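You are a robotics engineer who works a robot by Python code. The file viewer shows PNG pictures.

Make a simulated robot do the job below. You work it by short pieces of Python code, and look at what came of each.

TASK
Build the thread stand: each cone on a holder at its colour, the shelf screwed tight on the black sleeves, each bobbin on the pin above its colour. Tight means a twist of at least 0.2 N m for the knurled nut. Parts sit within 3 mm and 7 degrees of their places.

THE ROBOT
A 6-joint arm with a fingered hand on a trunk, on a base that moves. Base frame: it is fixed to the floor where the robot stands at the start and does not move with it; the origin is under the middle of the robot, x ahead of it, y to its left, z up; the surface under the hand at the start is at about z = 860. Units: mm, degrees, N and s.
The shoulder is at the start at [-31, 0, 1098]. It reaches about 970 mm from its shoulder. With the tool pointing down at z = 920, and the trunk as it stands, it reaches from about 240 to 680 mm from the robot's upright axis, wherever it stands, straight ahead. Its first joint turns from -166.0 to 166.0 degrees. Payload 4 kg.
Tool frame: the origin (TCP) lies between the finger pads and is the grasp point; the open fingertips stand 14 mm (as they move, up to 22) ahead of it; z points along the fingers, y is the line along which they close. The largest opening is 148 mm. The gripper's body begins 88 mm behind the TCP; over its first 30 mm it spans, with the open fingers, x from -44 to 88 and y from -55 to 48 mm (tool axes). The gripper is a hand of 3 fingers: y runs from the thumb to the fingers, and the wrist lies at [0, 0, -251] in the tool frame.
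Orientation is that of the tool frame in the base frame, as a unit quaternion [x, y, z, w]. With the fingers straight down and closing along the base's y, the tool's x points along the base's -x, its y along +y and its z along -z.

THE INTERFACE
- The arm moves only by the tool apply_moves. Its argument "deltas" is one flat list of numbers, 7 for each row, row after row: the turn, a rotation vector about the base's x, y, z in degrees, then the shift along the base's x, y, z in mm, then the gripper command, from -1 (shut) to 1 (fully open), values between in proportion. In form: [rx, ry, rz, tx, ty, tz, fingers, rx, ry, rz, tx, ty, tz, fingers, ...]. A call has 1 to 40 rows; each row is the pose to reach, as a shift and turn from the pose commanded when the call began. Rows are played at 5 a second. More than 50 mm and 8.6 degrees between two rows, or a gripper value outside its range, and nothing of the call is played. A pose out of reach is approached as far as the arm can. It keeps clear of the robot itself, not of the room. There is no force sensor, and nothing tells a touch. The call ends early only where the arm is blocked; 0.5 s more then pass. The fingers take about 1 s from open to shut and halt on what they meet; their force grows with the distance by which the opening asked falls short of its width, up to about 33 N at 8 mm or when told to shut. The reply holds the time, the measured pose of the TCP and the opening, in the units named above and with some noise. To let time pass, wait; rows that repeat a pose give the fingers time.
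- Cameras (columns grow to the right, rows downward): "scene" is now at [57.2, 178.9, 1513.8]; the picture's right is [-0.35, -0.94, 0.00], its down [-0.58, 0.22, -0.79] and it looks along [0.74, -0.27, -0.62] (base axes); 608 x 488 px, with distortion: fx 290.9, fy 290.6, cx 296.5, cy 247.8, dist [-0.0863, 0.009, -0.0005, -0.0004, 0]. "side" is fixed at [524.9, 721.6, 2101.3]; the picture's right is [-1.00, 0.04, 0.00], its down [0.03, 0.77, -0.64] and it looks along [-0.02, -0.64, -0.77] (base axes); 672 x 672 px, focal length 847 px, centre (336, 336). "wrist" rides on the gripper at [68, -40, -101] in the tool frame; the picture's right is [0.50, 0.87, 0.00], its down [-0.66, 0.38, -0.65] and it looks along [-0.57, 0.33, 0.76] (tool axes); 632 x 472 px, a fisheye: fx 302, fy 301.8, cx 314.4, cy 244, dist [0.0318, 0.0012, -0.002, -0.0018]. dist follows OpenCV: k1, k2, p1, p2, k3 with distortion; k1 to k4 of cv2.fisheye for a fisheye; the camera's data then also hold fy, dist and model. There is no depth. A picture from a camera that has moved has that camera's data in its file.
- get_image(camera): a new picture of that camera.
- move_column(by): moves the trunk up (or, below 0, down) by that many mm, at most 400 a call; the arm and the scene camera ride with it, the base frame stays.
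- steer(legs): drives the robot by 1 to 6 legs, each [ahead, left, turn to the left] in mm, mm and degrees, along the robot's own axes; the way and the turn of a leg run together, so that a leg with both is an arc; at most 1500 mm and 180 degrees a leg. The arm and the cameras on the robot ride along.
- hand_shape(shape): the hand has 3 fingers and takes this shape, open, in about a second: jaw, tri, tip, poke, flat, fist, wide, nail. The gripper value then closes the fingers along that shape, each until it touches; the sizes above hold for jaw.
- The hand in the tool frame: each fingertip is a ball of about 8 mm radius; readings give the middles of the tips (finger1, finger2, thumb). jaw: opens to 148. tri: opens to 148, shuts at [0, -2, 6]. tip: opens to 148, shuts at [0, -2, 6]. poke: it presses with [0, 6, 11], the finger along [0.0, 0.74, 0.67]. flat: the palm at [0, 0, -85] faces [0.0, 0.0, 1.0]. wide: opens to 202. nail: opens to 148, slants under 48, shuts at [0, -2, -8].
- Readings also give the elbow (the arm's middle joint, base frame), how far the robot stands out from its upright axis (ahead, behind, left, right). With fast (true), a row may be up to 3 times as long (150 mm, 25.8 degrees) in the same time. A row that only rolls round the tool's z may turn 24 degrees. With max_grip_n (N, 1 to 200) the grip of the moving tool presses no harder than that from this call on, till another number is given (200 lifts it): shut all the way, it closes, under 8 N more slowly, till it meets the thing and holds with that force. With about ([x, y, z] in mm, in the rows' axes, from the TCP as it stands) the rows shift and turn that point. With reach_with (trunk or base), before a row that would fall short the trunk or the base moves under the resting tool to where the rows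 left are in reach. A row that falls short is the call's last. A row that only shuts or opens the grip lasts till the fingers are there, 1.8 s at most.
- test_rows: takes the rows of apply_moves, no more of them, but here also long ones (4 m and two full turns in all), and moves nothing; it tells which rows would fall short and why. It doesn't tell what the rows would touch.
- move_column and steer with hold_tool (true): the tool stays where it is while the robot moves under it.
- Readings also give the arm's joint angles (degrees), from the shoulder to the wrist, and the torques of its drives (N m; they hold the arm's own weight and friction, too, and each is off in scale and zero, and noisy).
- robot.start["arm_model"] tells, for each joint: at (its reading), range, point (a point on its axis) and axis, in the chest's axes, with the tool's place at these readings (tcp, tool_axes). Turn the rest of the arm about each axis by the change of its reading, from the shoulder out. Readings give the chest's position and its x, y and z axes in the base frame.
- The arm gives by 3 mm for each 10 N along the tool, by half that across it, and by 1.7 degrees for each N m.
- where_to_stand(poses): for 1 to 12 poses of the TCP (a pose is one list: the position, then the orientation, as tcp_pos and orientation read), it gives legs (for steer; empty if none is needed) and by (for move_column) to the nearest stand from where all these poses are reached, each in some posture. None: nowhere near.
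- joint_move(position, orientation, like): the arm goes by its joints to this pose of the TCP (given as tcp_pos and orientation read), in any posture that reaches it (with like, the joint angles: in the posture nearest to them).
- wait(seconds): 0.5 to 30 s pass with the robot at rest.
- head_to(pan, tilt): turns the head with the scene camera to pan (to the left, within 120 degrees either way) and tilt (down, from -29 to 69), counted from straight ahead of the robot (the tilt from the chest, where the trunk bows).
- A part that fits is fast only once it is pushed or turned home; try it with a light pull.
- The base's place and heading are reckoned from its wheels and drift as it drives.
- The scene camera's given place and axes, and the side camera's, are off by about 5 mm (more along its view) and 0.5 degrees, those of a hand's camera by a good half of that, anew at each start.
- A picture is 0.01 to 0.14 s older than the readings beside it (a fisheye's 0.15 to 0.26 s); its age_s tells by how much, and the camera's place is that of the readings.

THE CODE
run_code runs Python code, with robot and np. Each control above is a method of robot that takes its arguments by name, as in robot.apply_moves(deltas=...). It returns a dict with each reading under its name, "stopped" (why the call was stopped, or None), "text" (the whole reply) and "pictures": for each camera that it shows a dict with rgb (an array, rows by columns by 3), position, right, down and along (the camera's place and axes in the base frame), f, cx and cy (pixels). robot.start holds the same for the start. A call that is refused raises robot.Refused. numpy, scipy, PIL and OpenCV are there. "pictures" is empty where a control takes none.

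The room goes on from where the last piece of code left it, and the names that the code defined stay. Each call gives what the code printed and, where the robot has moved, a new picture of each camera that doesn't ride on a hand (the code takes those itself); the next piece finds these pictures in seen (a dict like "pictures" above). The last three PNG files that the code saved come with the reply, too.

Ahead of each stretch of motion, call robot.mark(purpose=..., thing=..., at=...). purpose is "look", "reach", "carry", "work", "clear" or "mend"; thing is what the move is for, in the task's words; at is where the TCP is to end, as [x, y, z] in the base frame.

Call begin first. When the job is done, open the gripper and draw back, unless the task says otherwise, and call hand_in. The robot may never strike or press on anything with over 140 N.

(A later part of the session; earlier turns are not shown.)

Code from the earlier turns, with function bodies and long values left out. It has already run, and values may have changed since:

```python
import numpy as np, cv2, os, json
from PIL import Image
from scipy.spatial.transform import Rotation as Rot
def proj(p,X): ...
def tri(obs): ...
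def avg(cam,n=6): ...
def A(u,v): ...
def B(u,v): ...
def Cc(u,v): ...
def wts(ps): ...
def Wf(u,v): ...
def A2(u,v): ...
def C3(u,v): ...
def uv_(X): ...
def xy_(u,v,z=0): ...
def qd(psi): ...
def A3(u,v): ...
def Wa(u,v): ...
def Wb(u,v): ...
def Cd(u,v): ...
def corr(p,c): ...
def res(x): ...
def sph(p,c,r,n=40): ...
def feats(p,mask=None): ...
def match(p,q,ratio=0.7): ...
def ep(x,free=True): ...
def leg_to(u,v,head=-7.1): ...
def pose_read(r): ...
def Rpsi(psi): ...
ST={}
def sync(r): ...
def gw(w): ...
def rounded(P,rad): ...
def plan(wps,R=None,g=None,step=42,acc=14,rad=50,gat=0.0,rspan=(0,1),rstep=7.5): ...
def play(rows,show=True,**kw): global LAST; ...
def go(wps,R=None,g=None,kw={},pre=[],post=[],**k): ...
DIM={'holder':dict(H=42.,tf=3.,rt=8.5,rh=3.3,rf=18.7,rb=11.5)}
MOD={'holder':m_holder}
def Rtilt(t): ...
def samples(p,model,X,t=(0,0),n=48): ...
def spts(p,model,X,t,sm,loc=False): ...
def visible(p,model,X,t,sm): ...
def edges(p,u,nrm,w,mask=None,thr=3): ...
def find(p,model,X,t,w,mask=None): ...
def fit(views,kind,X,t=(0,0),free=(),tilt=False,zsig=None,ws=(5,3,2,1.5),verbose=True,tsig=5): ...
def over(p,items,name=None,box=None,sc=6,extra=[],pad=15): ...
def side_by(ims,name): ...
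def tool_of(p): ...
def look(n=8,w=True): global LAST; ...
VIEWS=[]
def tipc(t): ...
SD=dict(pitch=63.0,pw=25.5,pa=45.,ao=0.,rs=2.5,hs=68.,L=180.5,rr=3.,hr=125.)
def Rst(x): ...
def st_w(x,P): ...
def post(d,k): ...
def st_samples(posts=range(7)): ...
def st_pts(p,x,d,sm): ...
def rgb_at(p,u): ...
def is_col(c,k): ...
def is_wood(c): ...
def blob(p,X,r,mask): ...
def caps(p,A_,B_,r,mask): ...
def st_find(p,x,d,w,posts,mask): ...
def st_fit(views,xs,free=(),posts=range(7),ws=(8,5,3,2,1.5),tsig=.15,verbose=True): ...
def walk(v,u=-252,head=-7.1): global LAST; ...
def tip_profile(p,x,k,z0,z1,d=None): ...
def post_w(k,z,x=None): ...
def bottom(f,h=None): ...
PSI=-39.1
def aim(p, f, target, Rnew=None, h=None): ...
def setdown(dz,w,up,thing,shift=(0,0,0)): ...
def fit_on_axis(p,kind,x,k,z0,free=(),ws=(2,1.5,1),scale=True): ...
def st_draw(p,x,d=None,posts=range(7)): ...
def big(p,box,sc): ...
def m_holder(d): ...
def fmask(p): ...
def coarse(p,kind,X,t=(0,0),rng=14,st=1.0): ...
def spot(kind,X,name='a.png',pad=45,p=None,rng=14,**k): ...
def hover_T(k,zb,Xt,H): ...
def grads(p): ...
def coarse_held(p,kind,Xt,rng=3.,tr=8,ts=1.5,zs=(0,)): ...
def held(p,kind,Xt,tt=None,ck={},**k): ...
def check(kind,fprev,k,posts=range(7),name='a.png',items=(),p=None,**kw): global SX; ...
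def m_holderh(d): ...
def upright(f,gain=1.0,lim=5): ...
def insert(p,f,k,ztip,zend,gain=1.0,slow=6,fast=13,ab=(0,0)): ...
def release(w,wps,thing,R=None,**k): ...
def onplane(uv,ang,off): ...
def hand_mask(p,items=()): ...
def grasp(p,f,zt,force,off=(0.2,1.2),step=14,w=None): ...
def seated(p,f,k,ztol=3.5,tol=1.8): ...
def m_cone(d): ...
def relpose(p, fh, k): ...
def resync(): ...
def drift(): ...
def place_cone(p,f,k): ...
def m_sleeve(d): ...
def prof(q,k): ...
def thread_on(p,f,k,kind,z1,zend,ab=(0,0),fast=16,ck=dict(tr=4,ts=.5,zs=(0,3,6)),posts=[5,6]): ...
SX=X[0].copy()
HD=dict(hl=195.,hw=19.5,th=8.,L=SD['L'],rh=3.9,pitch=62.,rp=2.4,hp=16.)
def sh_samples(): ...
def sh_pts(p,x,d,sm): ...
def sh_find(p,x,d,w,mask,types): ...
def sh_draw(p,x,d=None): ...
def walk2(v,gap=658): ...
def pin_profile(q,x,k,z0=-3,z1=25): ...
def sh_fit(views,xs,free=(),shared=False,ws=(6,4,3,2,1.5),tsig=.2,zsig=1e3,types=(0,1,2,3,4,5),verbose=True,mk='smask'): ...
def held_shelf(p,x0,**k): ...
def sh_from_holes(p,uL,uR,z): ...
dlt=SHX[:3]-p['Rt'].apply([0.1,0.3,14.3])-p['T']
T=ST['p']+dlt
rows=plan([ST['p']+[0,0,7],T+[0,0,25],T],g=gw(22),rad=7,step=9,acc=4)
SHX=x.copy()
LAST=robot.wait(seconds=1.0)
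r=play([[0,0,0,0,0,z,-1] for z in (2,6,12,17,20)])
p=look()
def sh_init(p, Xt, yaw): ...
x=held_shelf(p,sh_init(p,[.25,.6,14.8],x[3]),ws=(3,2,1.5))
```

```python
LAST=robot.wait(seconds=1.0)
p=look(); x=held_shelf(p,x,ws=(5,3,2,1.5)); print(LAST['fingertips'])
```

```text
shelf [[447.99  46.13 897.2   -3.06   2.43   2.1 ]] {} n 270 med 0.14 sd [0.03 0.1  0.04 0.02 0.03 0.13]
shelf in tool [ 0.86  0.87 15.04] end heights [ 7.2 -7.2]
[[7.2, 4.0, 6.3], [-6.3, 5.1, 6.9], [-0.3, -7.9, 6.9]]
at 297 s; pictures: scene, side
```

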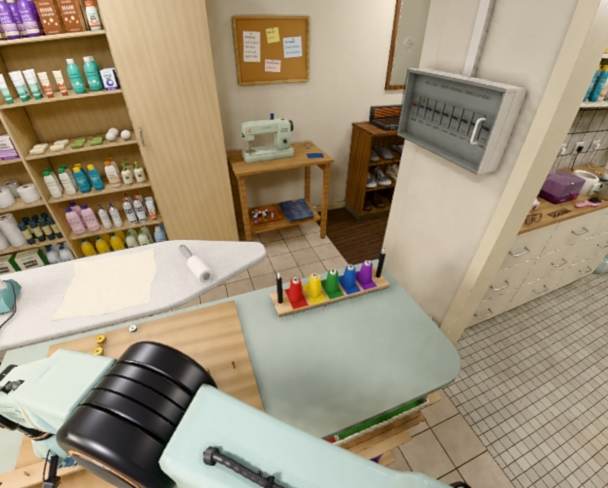

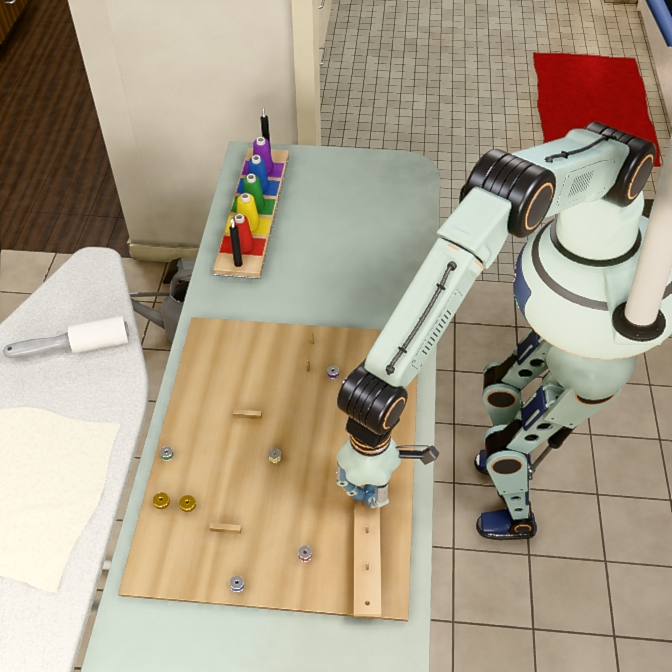

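```python
def shelf_aim(p,x,ztop,sh=(0,0),tilt=(0,0)):
    Rd=Rot.from_matrix(Rst(np.r_[0,0,0,SX[3],0,0]))*Rot.from_rotvec([tilt[0],tilt[1],0],degrees=True); dR=Rd*Rot.from_matrix(Rst(x)).inv()
    tgt=st_w(SX,[sh[0],sh[1],ztop])[0]
    return ST['p']+tgt-(p['T']+dR.apply(x[:3]-p['T'])),dR*ST['R']
def rel_shelf(x):
    R=Rst(SX); o=[R.T@(st_w(x,[0,sg*HD['L'],-HD['th']])[0]-st_w(SX,[0,sg*HD['L'],0])[0]) for sg in (1,-1)]
    print('hole L rel rod',o[0],'hole R rel rod',o[1],'roll',round(float(np.degrees((R.T@Rst(x))[0,2])),2)); return o
def shelf_mask(p,x):
    m=np.zeros(p['rgb'].shape[:2],np.uint8)
    for b in np.arange(-HD['hl']-1,HD['hl'],8):
        P=[[sa*(HD['hw']+1.5),b+db,z] for sa in (-1,1) for db in (0,9) for z in (0,-HD['th']-1)]
        cv2.fillConvexPoly(m,cv2.convexHull(proj(p,st_w(x,P)).round().astype(np.int32)),1)
    return m>0
def check_shelf(Xt,yaw,init=True,x0=None,name='a.png',p=None):
    global SX
    if p is None: p=look()
    x=held_shelf(p,sh_init(p,Xt,yaw) if x0 is None else x0,ws=(3,2,1.5)); p['smask']=hand_mask(p)|shelf_mask(p,x)
    X,d,F=st_fit([p],[SX],posts=[],tsig=.1); SX=X[0].copy(); o=rel_shelf(x)
    im=over(p,[],name,box=(0,60,632,300),sc=2,extra=np.r_[sh_draw(p,x),st_pts(p,SX,SD,F[0][0])[0]]); return p,x,o
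T,Rn=shelf_aim(p,x,124+20+7.4); print(T)
r=go([ST['p']+[0,-15,70],xy_(230,-480,1052),T],Rn,rad=120,step=30,acc=5,rspan=(.05,.9))
p,x,o=check_shelf([.86,.87,15],SX[3])
```

```text
[ 644.52 -681.44 1048.29]
t 304.0 tcp [643.4, -682.5, 1048.8] cmd [ 644.52 -681.44 1048.29] w 0.0 q [0.341, 0.94, -0.018, 0.022] J [13.5, 51.7, 0.0, 46.8, -1.0, 74.6, -70.3] tq [0.03, -22.24, 0.84, -4.92, -0.17, 0.03, 0.03]
init (np.float64(2.968738623409), array([ 644.61, -680.87, 1033.88,   -7.74,    0.8 ,    4.  ]))
shelf [[ 645.25 -680.63 1033.6    -7.94    0.49    2.93]] {} n 261 med 0.16 sd [0.04 0.11 0.04 0.02 0.03 0.13]
shelf in tool [ 1.09  1.17 15.24] end heights [ 0.25 -0.25]
stand [[ 645.65 -678.95  881.79   -8.6    -0.01   -0.01]] {} n 209 med 0.1 sd [0.05 0.04 0.13 0.03 0.06 0.09]
hole L rel rod [ -2.54  -1.76 144.7 ] hole R rel rod [  1.54  -1.73 144.13] roll 2.98
at 305 s; pictures: scene, side, a.png
```

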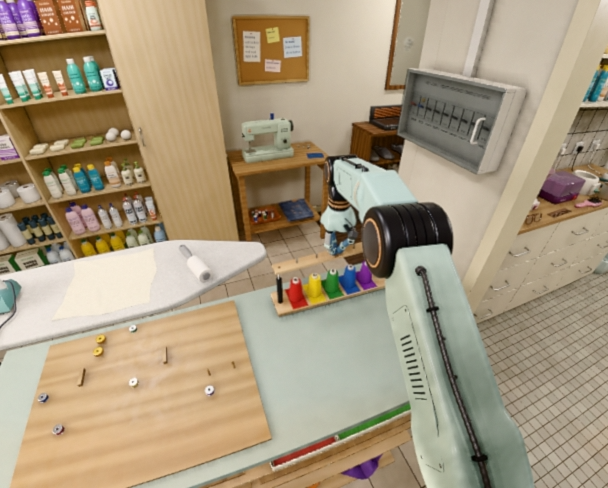

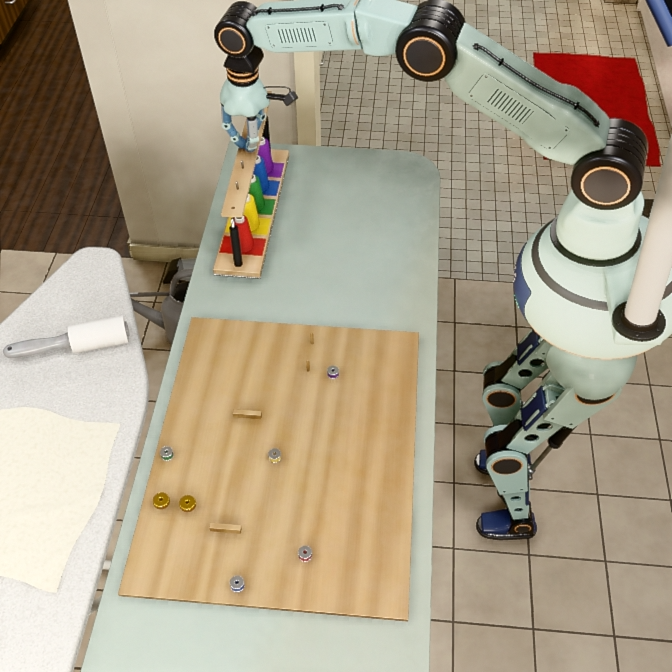

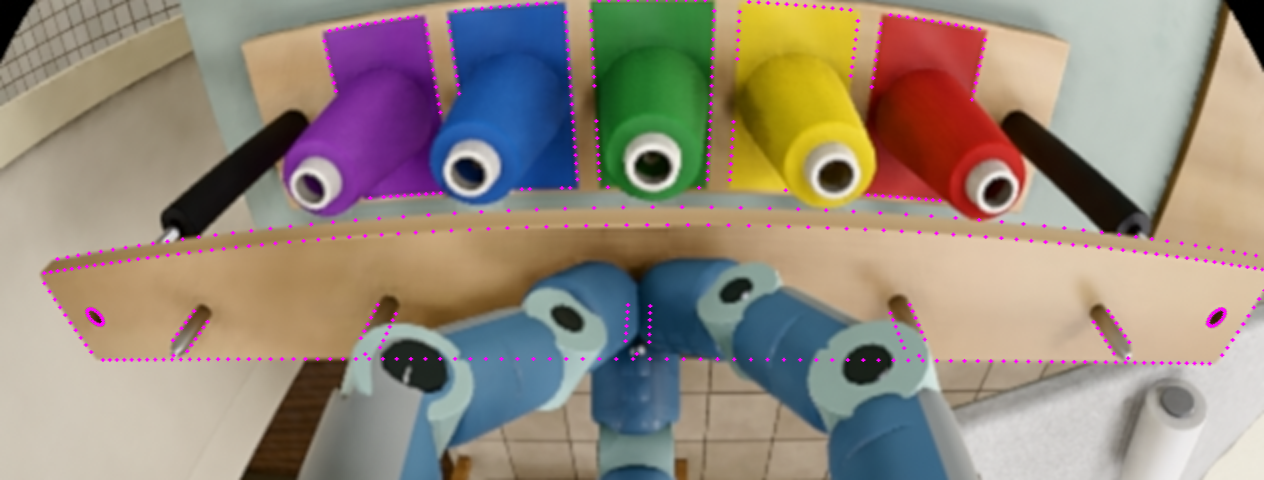

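```python
p,x,o=check_shelf([1.1,1.2,15.2],SX[3],x0=x)
print(x,SX)
T,Rn=shelf_aim(p,x,124+4+7.4); print(T,(Rn*ST['R'].inv()).as_rotvec(degrees=True))
```

```text
shelf [[ 645.17 -680.5  1033.52   -7.73    0.16    2.69]] {} n 259 med 0.14 sd [0.04 0.11 0.04 0.02 0.03 0.12]
shelf in tool [ 1.11  1.2  15.32] end heights [-0.63  0.63]
stand [[ 645.51 -678.87  881.8    -8.6    -0.01   -0.03]] {} n 213 med 0.1 sd [0.05 0.04 0.12 0.03 0.06 0.09]
hole L rel rod [ -3.07  -1.74 143.72] hole R rel rod [  2.33  -1.69 144.93] roll 2.71
[ 645.17 -680.5  1033.52   -7.73    0.16    2.69] [ 645.51 -678.87  881.8    -8.6    -0.01   -0.03]
[ 644.07 -679.72 1031.94] [-0.18 -2.69 -0.86]
at 305 s; pictures: scene, side, a.png
```

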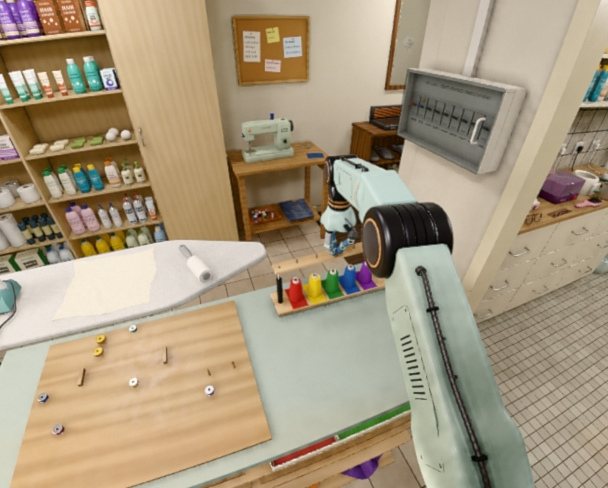

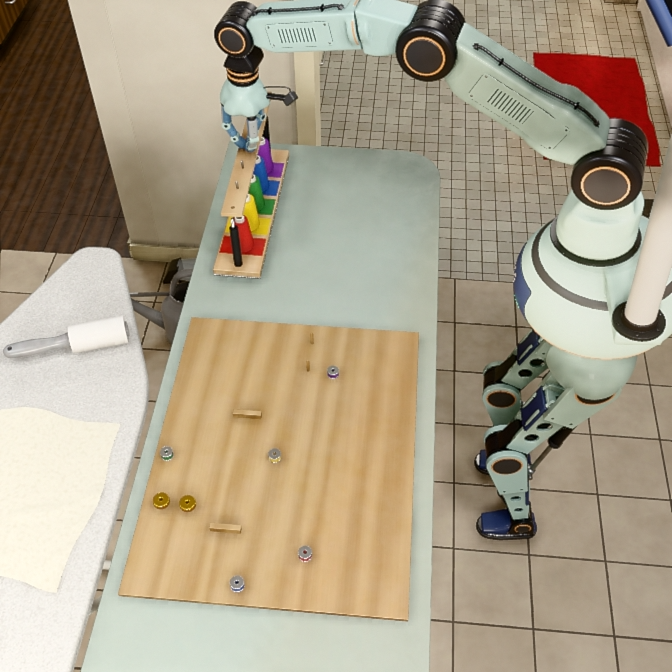

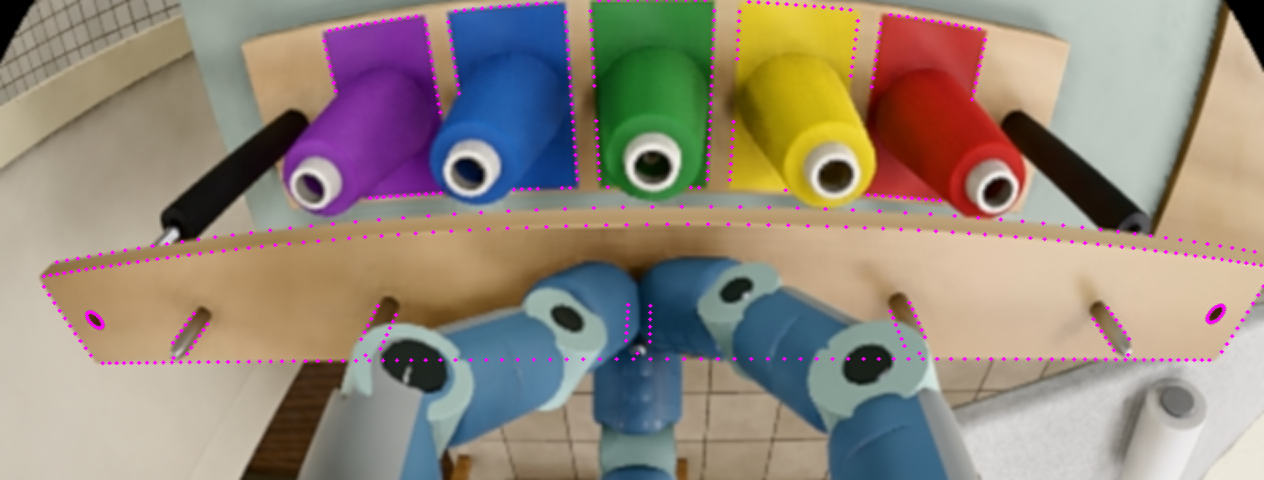

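```python
robot.mark(purpose='carry',thing='shelf',at=[float(T[0]),float(T[1]),float(T[2]-27)])
r=go([T],Rn,step=5,acc=4)
p,x,o=check_shelf([1.1,1.2,15.2],SX[3])
T,Rn=shelf_aim(p,x,124+7.4); print(T-ST['p'],(Rn*ST['R'].inv()).as_rotvec(degrees=True))
```

```text
t 306.5 tcp [643.7, -680.4, 1034.6] cmd [ 644.07 -679.72 1031.94] w 0.0 q [0.349, 0.936, -0.009, 0.044] J [13.6, 49.3, 0.0, 54.1, 0.1, 67.0, -69.6] tq [-0.24, -21.11, 1.06, -4.89, -0.09, -0.06, 0.01]
init (np.float64(3.0794108705489864), array([ 645.34, -677.79, 1018.96,   -8.6 ,   -0.4 ,    0.  ]))
shelf [[ 645.27 -677.78 1018.81   -8.54   -0.42    0.25]] {} n 260 med 0.14 sd [0.04 0.12 0.04 0.02 0.03 0.12]
shelf in tool [ 1.13  1.11 15.34] end heights [-1.42  1.42]
stand [[ 644.92 -678.3   882.55   -8.66   -0.01   -0.03]] {} n 206 med 0.09 sd [0.05 0.04 0.11 0.03 0.06 0.08]
hole L rel rod [ -0.07   0.48 127.47] hole R rel rod [  0.72   0.49 130.25] roll 0.22
[-0.5  -0.59 -4.87] [ 0.42 -0.25 -0.13]
at 307 s; pictures: scene, side, a.png
```

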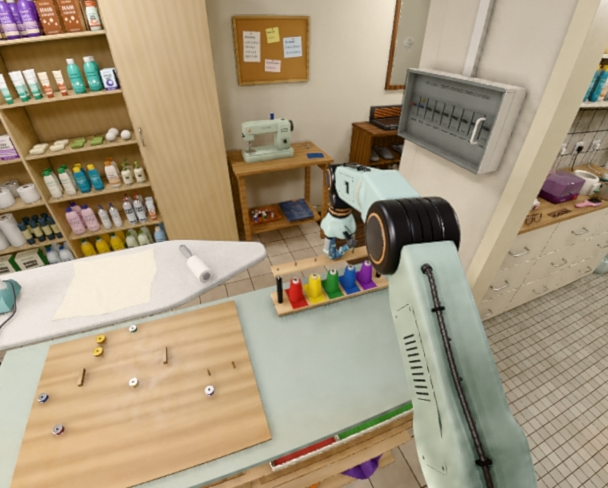

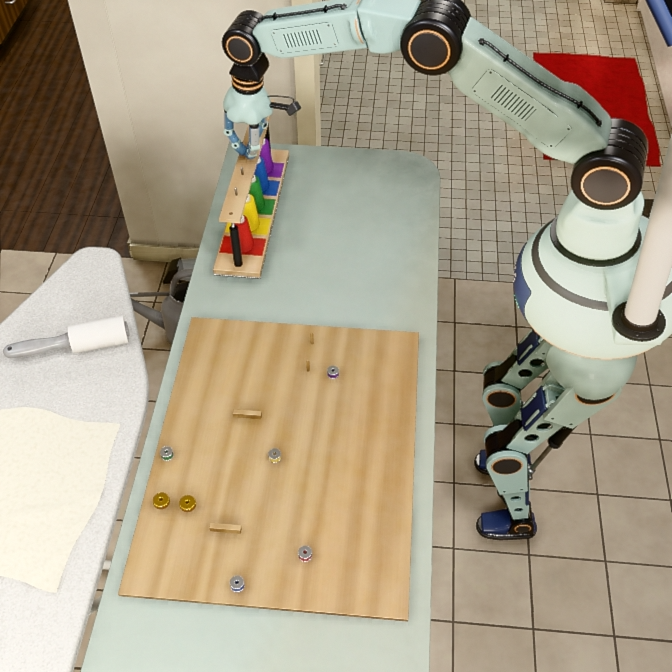

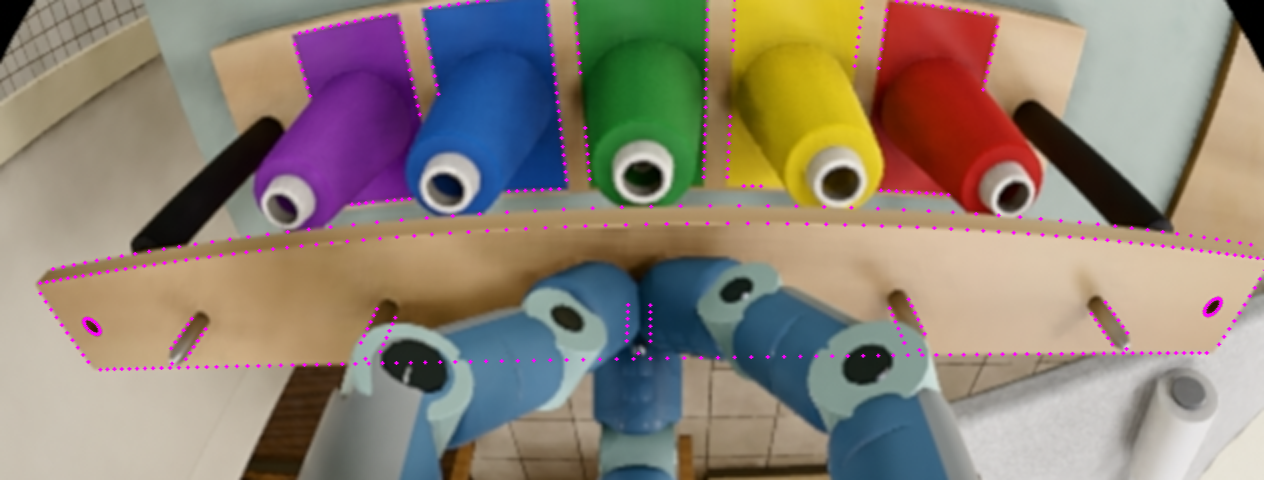

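```python
T1,Rn=shelf_aim(p,x,124+7.4+1); T2,_=shelf_aim(p,x,122)
r=go([T1,T2],Rn,step=3,acc=3,rad=1,rspan=(0,.3))
p,x,o=check_shelf([1.1,1.2,15.3],SX[3])
```

```text
t 308.4 tcp [642.8, -681.5, 1020.6] cmd [ 643.58 -680.31 1017.67] w 0.0 q [0.349, 0.936, -0.004, 0.044] J [14.0, 50.1, 0.0, 55.2, 0.7, 65.3, -70.2] tq [0.63, -21.53, 0.97, -4.65, -0.19, -0.03, -0.01]
init (np.float64(2.9724950744163423), array([ 644.84, -679.45, 1004.03,   -8.66,    0.4 ,    2.  ]))
shelf [[ 644.74 -679.2  1004.06   -8.59    0.47    0.93]] {} n 256 med 0.17 sd [0.05 0.11 0.05 0.03 0.04 0.13]
shelf in tool [ 1.61  1.17 15.21] end heights [ 1. -1.]
stand [[ 645.15 -678.37  882.2    -8.61    0.      0.  ]] {} n 177 med 0.1 sd [0.05 0.04 0.12 0.03 0.06 0.1 ]
hole L rel rod [ -0.48  -0.84 115.46] hole R rel rod [ -0.36  -0.83 113.46] roll 0.99
at 309 s; pictures: scene, side, a.png
```

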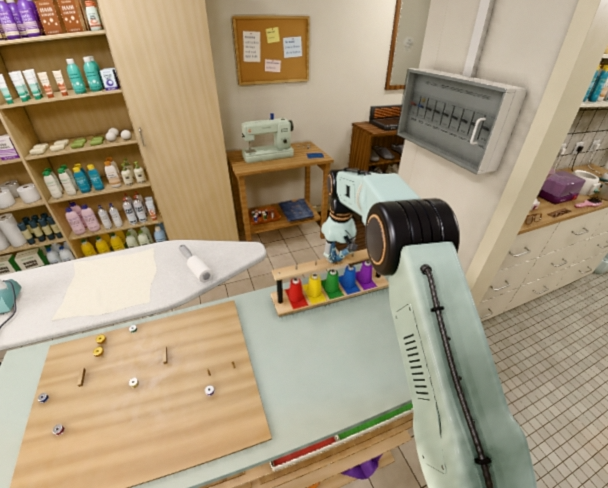

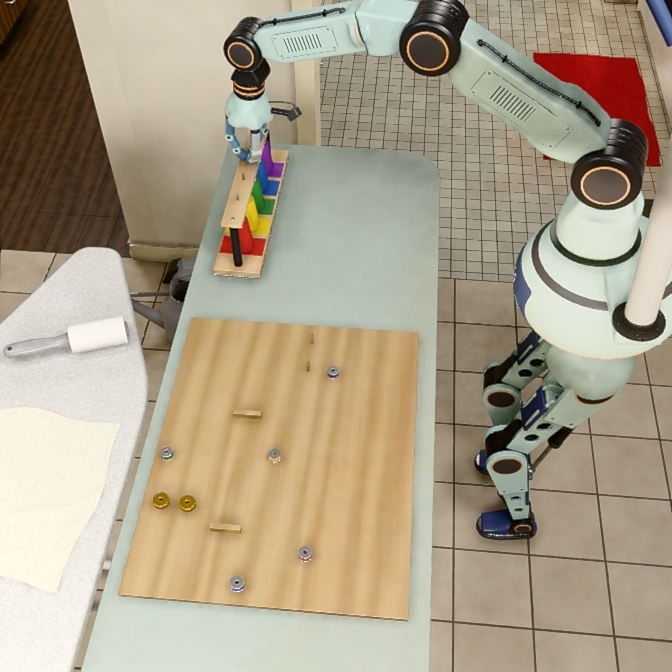

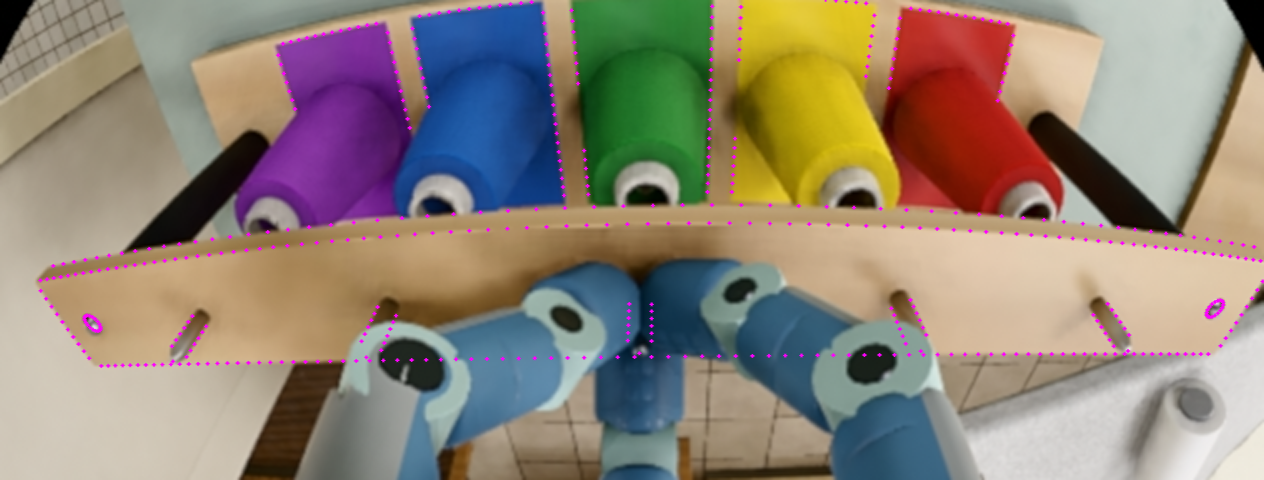

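```python
T2,Rn=shelf_aim(p,x,108.2,sh=(-.1,-.3))
print(T2-ST['p'],(Rn*ST['R'].inv()).as_rotvec(degrees=True))
Rn=Rot.from_rotvec((Rn*ST['R'].inv()).as_rotvec()*0.6)*ST['R']
r=go([T2],Rn,step=4,acc=3)
p,x,o=check_shelf([1.1,1.2,15.3],SX[3]); print(LAST['joint torques'])
```

```text
[  0.02   0.66 -13.67] [-0.47 -0.93 -0.02]
t 310.1 tcp [644.1, -678.9, 1007.5] cmd [ 643.6  -679.65 1004.  ] w 0.0 q [0.35, 0.935, -0.005, 0.054] J [13.8, 49.8, 0.0, 57.9, 0.5, 61.7, -69.9] tq [-1.11, -20.43, 0.8, -4.75, -0.16, -0.06, 0.03]
init (np.float64(2.830260693512777), array([ 645.33, -679.11,  990.93,   -8.31,    0.  ,    0.  ]))
shelf [[ 644.92 -678.92  990.84   -8.35    0.12   -0.43]] {} n 259 med 0.17 sd [0.04 0.1  0.05 0.02 0.04 0.13]
shelf in tool [ 1.55  1.08 15.34] end heights [ 0.55 -0.55]
stand [[ 644.77 -679.47  882.57   -8.55   -0.05    0.01]] {} n 175 med 0.12 sd [0.05 0.04 0.11 0.03 0.06 0.1 ]
hole L rel rod [ -0.52   0.5  101.58] hole R rel rod [  0.74   0.51 100.16] roll -0.41
[-0.1, -21.12, 0.96, -5.22, -0.05, -0.02, -0.01]
at 311 s; pictures: scene, side, a.png
```

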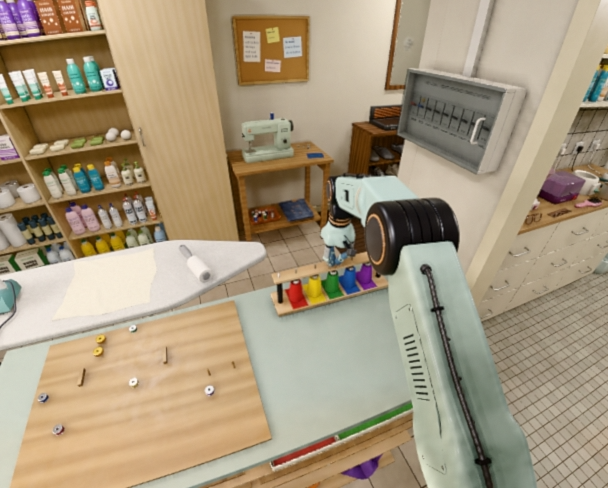

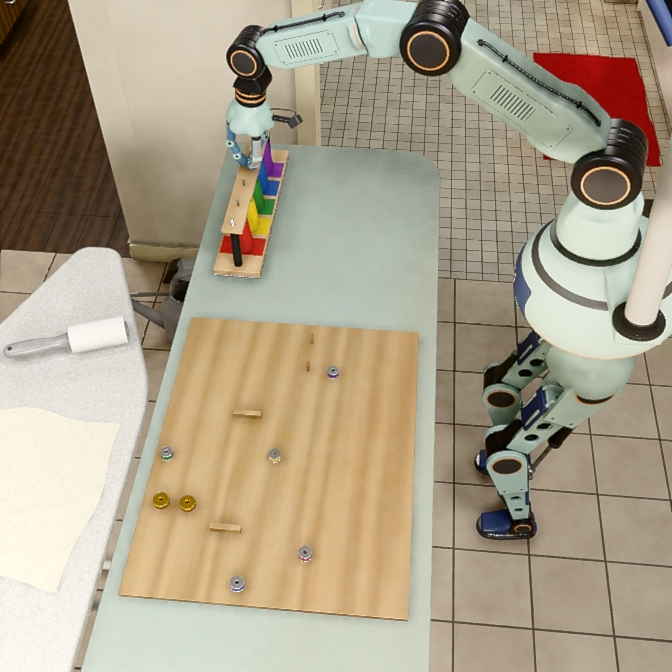

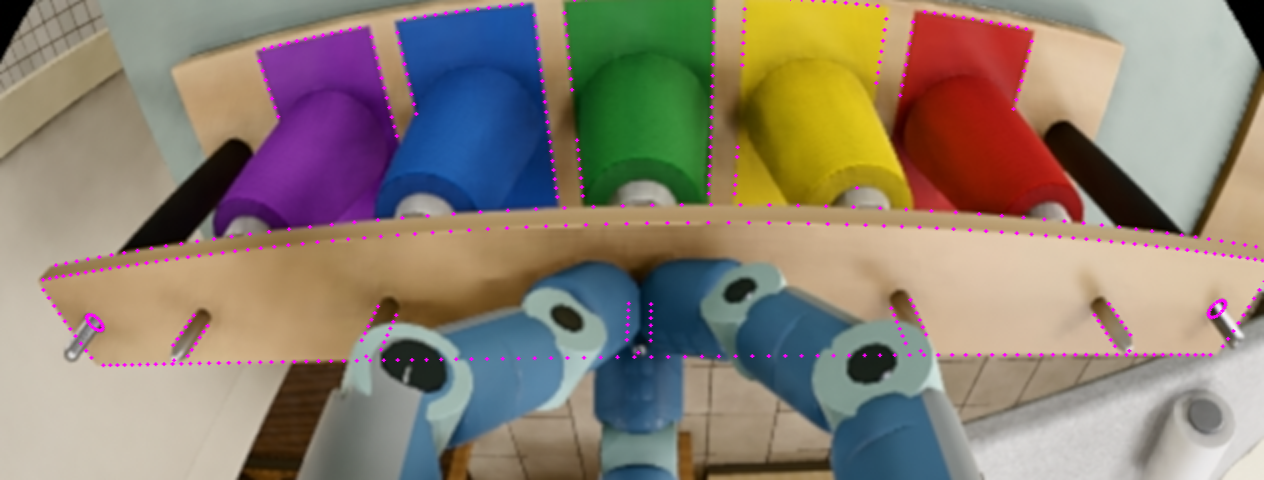

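```python
OBJ=dict(n1=(784,32),n2=(741,38),bp=(495,-218),by=(600,-46),br=(553,132),bb=(656,175),bg=(784,-58))
res={}
for k,xy in OBJ.items():
    L=[]
    for i,v in enumerate(VIEWS):
        X=np.array([xy[0]-3,xy[1],878.]); u=proj(v,X[None])[0]; d=X-np.array(v['position'])
        if 10<u[0]<622 and 10<u[1]<462 and d@np.array(v['along'])>0: L.append((round(float(np.linalg.norm(d))),i,u.round()))
    L.sort(key=lambda a:a[0]); res[k]=L[:4]; print(k,L[:4])
```

```text
n1 [(253, 26, array([163., 165.])), (270, 21, array([450., 210.])), (285, 17, array([573., 195.])), (297, 0, array([230., 358.]))]
n2 [(241, 26, array([149., 113.])), (251, 21, array([462., 164.])), (261, 0, array([220., 334.])), (273, 17, array([593., 148.]))]
bp [(198, 7, array([193., 159.])), (209, 35, array([408.,  70.])), (226, 44, array([328.,  68.])), (238, 39, array([419.,  71.]))]
by [(238, 0, array([ 47., 211.])), (250, 7, array([454., 251.])), (253, 52, array([441., 354.])), (254, 51, array([440., 351.]))]
br [(132, 0, array([288.,  57.])), (175, 52, array([601., 140.])), (176, 51, array([598., 138.])), (194, 53, array([565., 119.]))]
bb [(176, 0, array([394., 240.])), (311, 21, array([605.,  68.])), (333, 58, array([459., 372.])), (333, 59, array([459., 372.]))]
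bg [(234, 17, array([483., 205.])), (254, 21, array([347., 222.])), (271, 14, array([537., 213.])), (306, 11, array([588., 203.]))]
at 311 s; pictures: none, as the robot has not moved
```

```python
def cr(v,u,h=30,sc=7):
    x0=int(np.clip(u[0]-h,0,632-2*h)); y0=int(np.clip(u[1]-h,0,472-2*h)); return big(v,(x0,y0,x0+2*h,y0+2*h),sc)
side_by([cr(VIEWS[i],u) for _,i,u in res['n1'][:2]+res['n2'][:1]],'a.png')
side_by([cr(VIEWS[i],u,40,5) for _,i,u in res['br'][:2]+res['bb'][:1]],'b.png')
side_by([cr(VIEWS[i],u) for _,i,u in res['bp'][:1]+res['by'][:1]+res['bg'][:1]],'c.png')
```

```text
at 311 s; pictures: a.png, b.png, c.png
```

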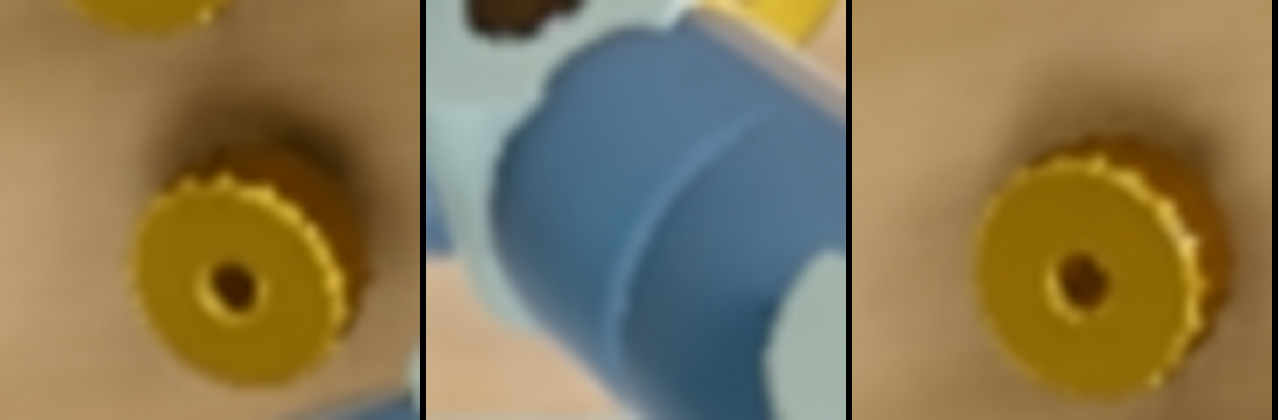

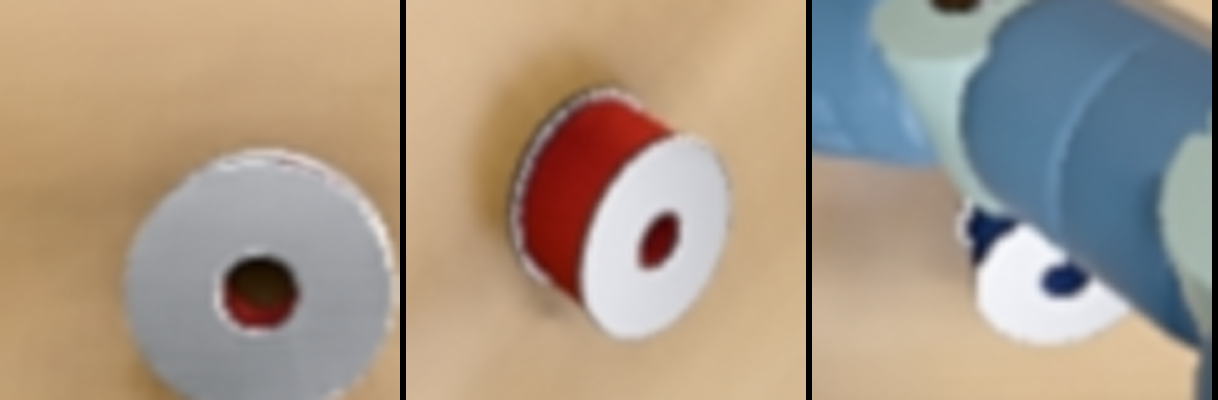

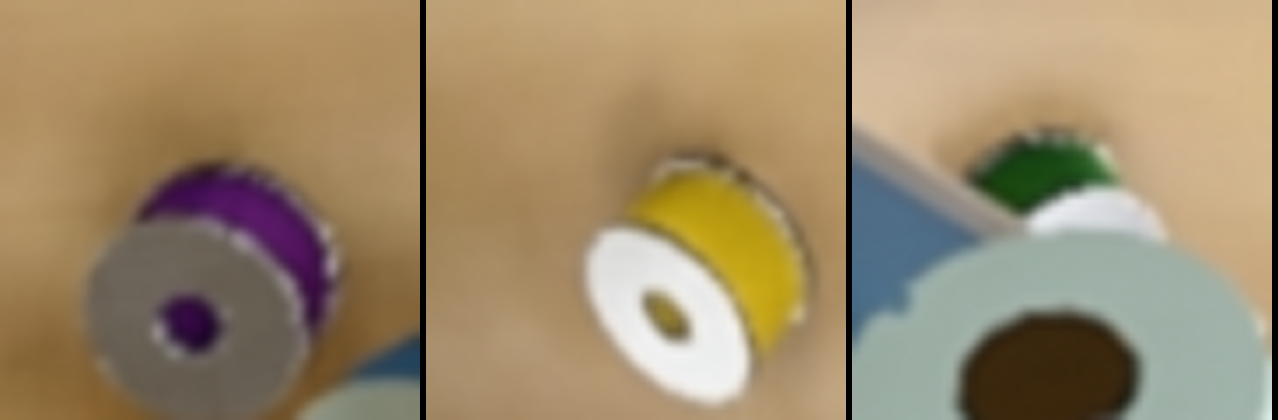

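```python
X=np.array([760,35,878.]); L=[]
for i,v in enumerate(VIEWS):
    u=proj(v,X[None])[0]; d=X-np.array(v['position'])
    if 10<u[0]<622 and 10<u[1]<462 and d@np.array(v['along'])>0:
        L.append((round(float(np.linalg.norm(d))),i,u.round(),round(float(np.degrees(np.arcsin(-d[2]/np.linalg.norm(d)))))))
L.sort(key=lambda a:a[0]); print(L)
ims=[cr(VIEWS[i],u,45,4) for _,i,u,_2 in L[:12]]
while len(ims)%4: ims.append(ims[0]*0)
Image.fromarray(np.vstack([np.hstack(ims[i:i+4]) for i in range(0,len(ims),4)])).save('a.png')
```

```text
[(246, 26, array([156., 140.]), 55), (260, 21, array([456., 188.]), 51), (279, 0, array([225., 347.]), 28), (279, 17, array([583., 173.]), 37), (326, 14, array([617., 185.]), 31), (365, 52, array([593., 329.]), 17), (366, 51, array([592., 328.]), 17), (375, 53, array([580., 308.]), 21), (375, 54, array([580., 308.]), 21), (380, 50, array([572., 290.]), 24), (394, 29, array([568., 245.]), 31), (405, 7, array([490., 340.]), 24), (409, 58, array([327., 416.]), 17), (409, 59, array([327., 416.]), 17), (414, 60, array([326., 403.]), 19), (414, 61, array([326., 403.]), 19), (415, 56, array([343., 419.]), 16), (419, 57, array([341., 405.]), 19), (420, 55, array([342., 399.]), 20), (454, 44, array([539., 279.]), 30), (500, 39, array([570., 274.]), 27), (576, 32, array([515., 354.]), 20)]
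at 311 s; pictures: a.png
```

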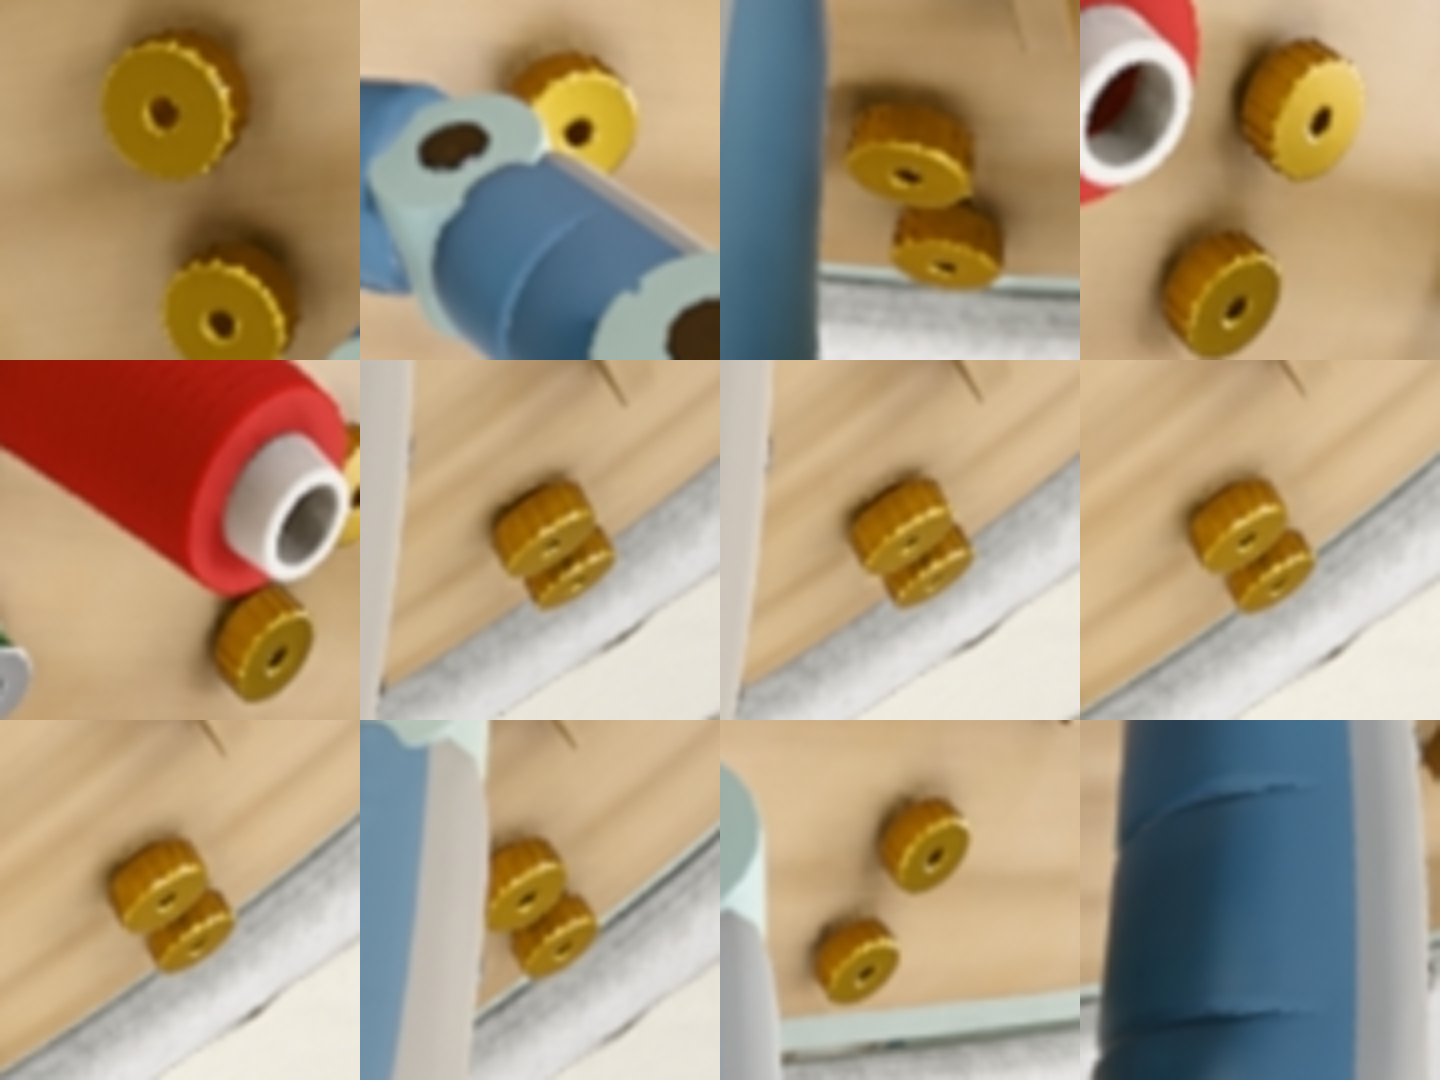

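```python
def m_nut(d):
    H=d['H']
    return [(0,d['ro']-d['c']),(0,d['rh']),(-H,d['ro']-d['c'],'near')],[(-H,0,d['ro'],d['ro'])],[(-H,0,d['ro']-d['c'],d['ro']-d['c'])]
def m_bob(d):
    H=d['H']
    return [(0,d['ro']),(0,d['rh']),(-H,d['ro'],'near')],[(-H+1.5,-1.5,d['rw'],d['rw'])],[(-H,0,d['rw'],d['rw']),(-1,0,d['ro'],d['ro'])]
MOD['nut']=m_nut; DIM['nut']=dict(H=14.,ro=13.7,c=.4,rh=3.5); MOD['bob']=m_bob; DIM['bob']=dict(H=13.,ro=11.,rw=10.3,rh=3.1)
ims=[]
for k,i in [('n2',26),('n1',26),('n2',0),('n2',17),('n1',17),('n2',52)]:
    v=VIEWS[i]; X=np.r_[OBJ[k],885.]; v['mask']=fmask(v)
    Xc=coarse(v,'nut',X,rng=12); f=fit([v],'nut',Xc,free=('H','ro','rh'),zsig=.01,ws=(3,2,1.5)); ims.append(over(v,[f],sc=5,pad=8))
side_by(ims[:3],'a.png'); side_by(ims[3:],'b.png')
ims=[]
for k,i in [('br',0),('br',52),('bp',7),('by',0)]:
    v=VIEWS[i]; X=np.r_[OBJ[k],884.]; v['mask']=fmask(v)
    Xc=coarse(v,'bob',X,rng=12); f=fit([v],'bob',Xc,free=('H','ro','rh','rw'),zsig=.01,ws=(3,2,1.5)); ims.append(over(v,[f],sc=5,pad=8))
side_by(ims,'c.png')
```

```text
nut X [744.42  42.23 885.  ] t [-0. -0.] {'H': 17.12, 'ro': 13.49, 'rh': 2.92} n 113 med 0.33 sd [0.05 0.06 0.01 0.   0.  ]
nut X [787.6   35.48 885.  ] t [-0. -0.] {'H': 16.95, 'ro': 13.61, 'rh': 2.74} n 113 med 0.28 sd [0.06 0.07 0.01 0.   0.  ]
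nut X [745.34  43.04 885.  ] t [ 0. -0.] {'H': 14.34, 'ro': 13.89, 'rh': 2.58} n 117 med 0.24 sd [0.1  0.08 0.01 0.   0.  ]
nut X [743.29  38.97 885.  ] t [ 0. -0.] {'H': 13.57, 'ro': 13.39, 'rh': 2.69} n 116 med 0.17 sd [0.06 0.08 0.01 0.   0.  ]
nut X [785.54  31.73 885.  ] t [ 0. -0.] {'H': 13.76, 'ro': 13.57, 'rh': 2.66} n 118 med 0.2 sd [0.06 0.08 0.01 0.   0.  ]
nut X [728.78  37.15 885.  ] t [-0. -0.] {'H': 10.65, 'ro': 13.32, 'rh': 5.42} n 114 med 0.3 sd [0.2  0.09 0.01 0.   0.  ]
bob X [557.32 136.06 884.  ] t [-0. -0.] {'H': 9.66, 'ro': 10.82, 'rh': 2.94, 'rw': 10.7} n 90 med 0.21 sd [0.03 0.03 0.01 0.   0.  ]
bob X [546.24 128.09 884.  ] t [-0. -0.] {'H': 11.96, 'ro': 10.48, 'rh': 2.9, 'rw': 9.69} n 97 med 0.15 sd [0.05 0.04 0.01 0.   0.  ]
bob X [ 499.94 -221.02  884.  ] t [-0. -0.] {'H': 11.5, 'ro': 10.73, 'rh': 2.75, 'rw': 10.42} n 93 med 0.17 sd [0.05 0.06 0.01 0.   0.  ]
bob X [606.05 -43.76 884.  ] t [-0. -0.] {'H': 12.94, 'ro': 10.55, 'rh': 3.02, 'rw': 9.98} n 96 med 0.1 sd [0.05 0.07 0.01 0.   0.  ]
at 311 s; pictures: a.png, b.png, c.png
```

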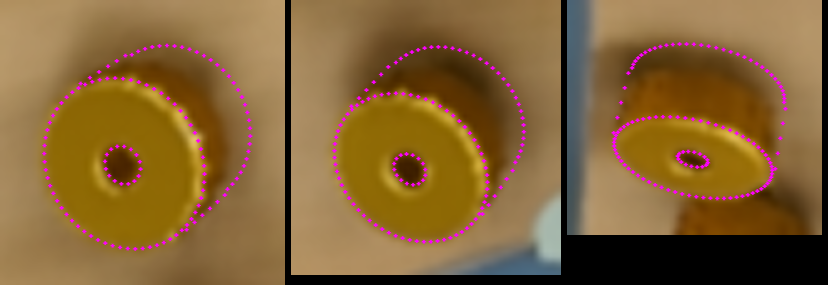

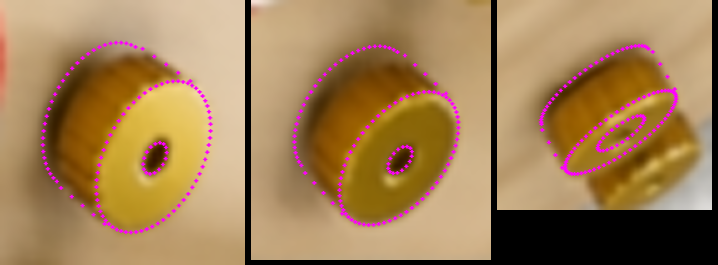

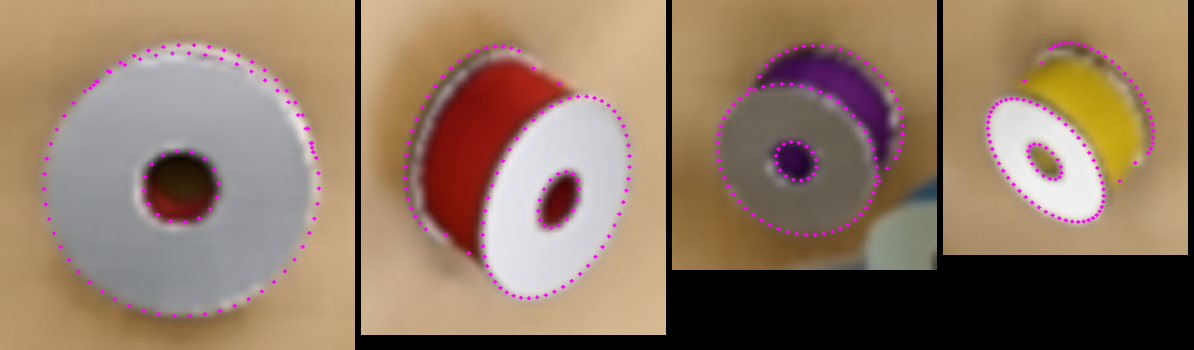

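```python
DIM['bob']=dict(H=12.,ro=10.6,rw=10.0,rh=2.95); DIM['nut']=dict(H=10.,ro=13.5,c=.3,rh=2.8)
xs_prev=x.copy()
r=release(24,[ST['p']+[0,0,48]],'shelf',R=Rpsi(PSI),step=20,acc=8,rspan=(.4,1))
p=look(); PSH=p
p['smask']=hand_mask(p); X,d,F=sh_fit([p],[xs_prev],tsig=3,ws=(5,3,2,1.5)); x=X[0].copy()
p['smask']=hand_mask(p)|shelf_mask(p,x); X,d,F=st_fit([p],[SX],posts=[],tsig=.1); SX=X[0].copy(); o=rel_shelf(x)
im=over(p,[],'a.png',box=(0,60,632,300),sc=2,extra=np.r_[sh_draw(p,x),st_pts(p,SX,SD,F[0][0])[0]])
Image.fromarray(big(p,(0,60,632,300),2)).save('b.png')
```

```text
t 313.0 tcp [644.5, -679.0, 1053.5] cmd [ 643.6  -679.65 1052.  ] w 25.4 q [0.336, 0.942, 0.002, 0.001] J [14.1, 54.3, 0.0, 40.9, 1.3, 80.2, -72.0] tq [-0.08, -21.07, 1.03, -4.97, -0.04, 0.15, 0.02]
shelf [[ 645.39 -676.13  989.4    -8.36    0.09    0.6 ]] {} n 311 med 0.18 sd [0.04 0.04 0.08 0.02 0.04 0.17]
stand [[ 645.25 -676.58  881.89   -8.53   -0.01   -0.  ]] {} n 150 med 0.09 sd [0.05 0.05 0.15 0.03 0.07 0.1 ]
hole L rel rod [ -0.55   0.46 100.13] hole R rel rod [  0.54   0.46 100.06] roll 0.61
at 314 s; pictures: scene, side, a.png, b.png
```

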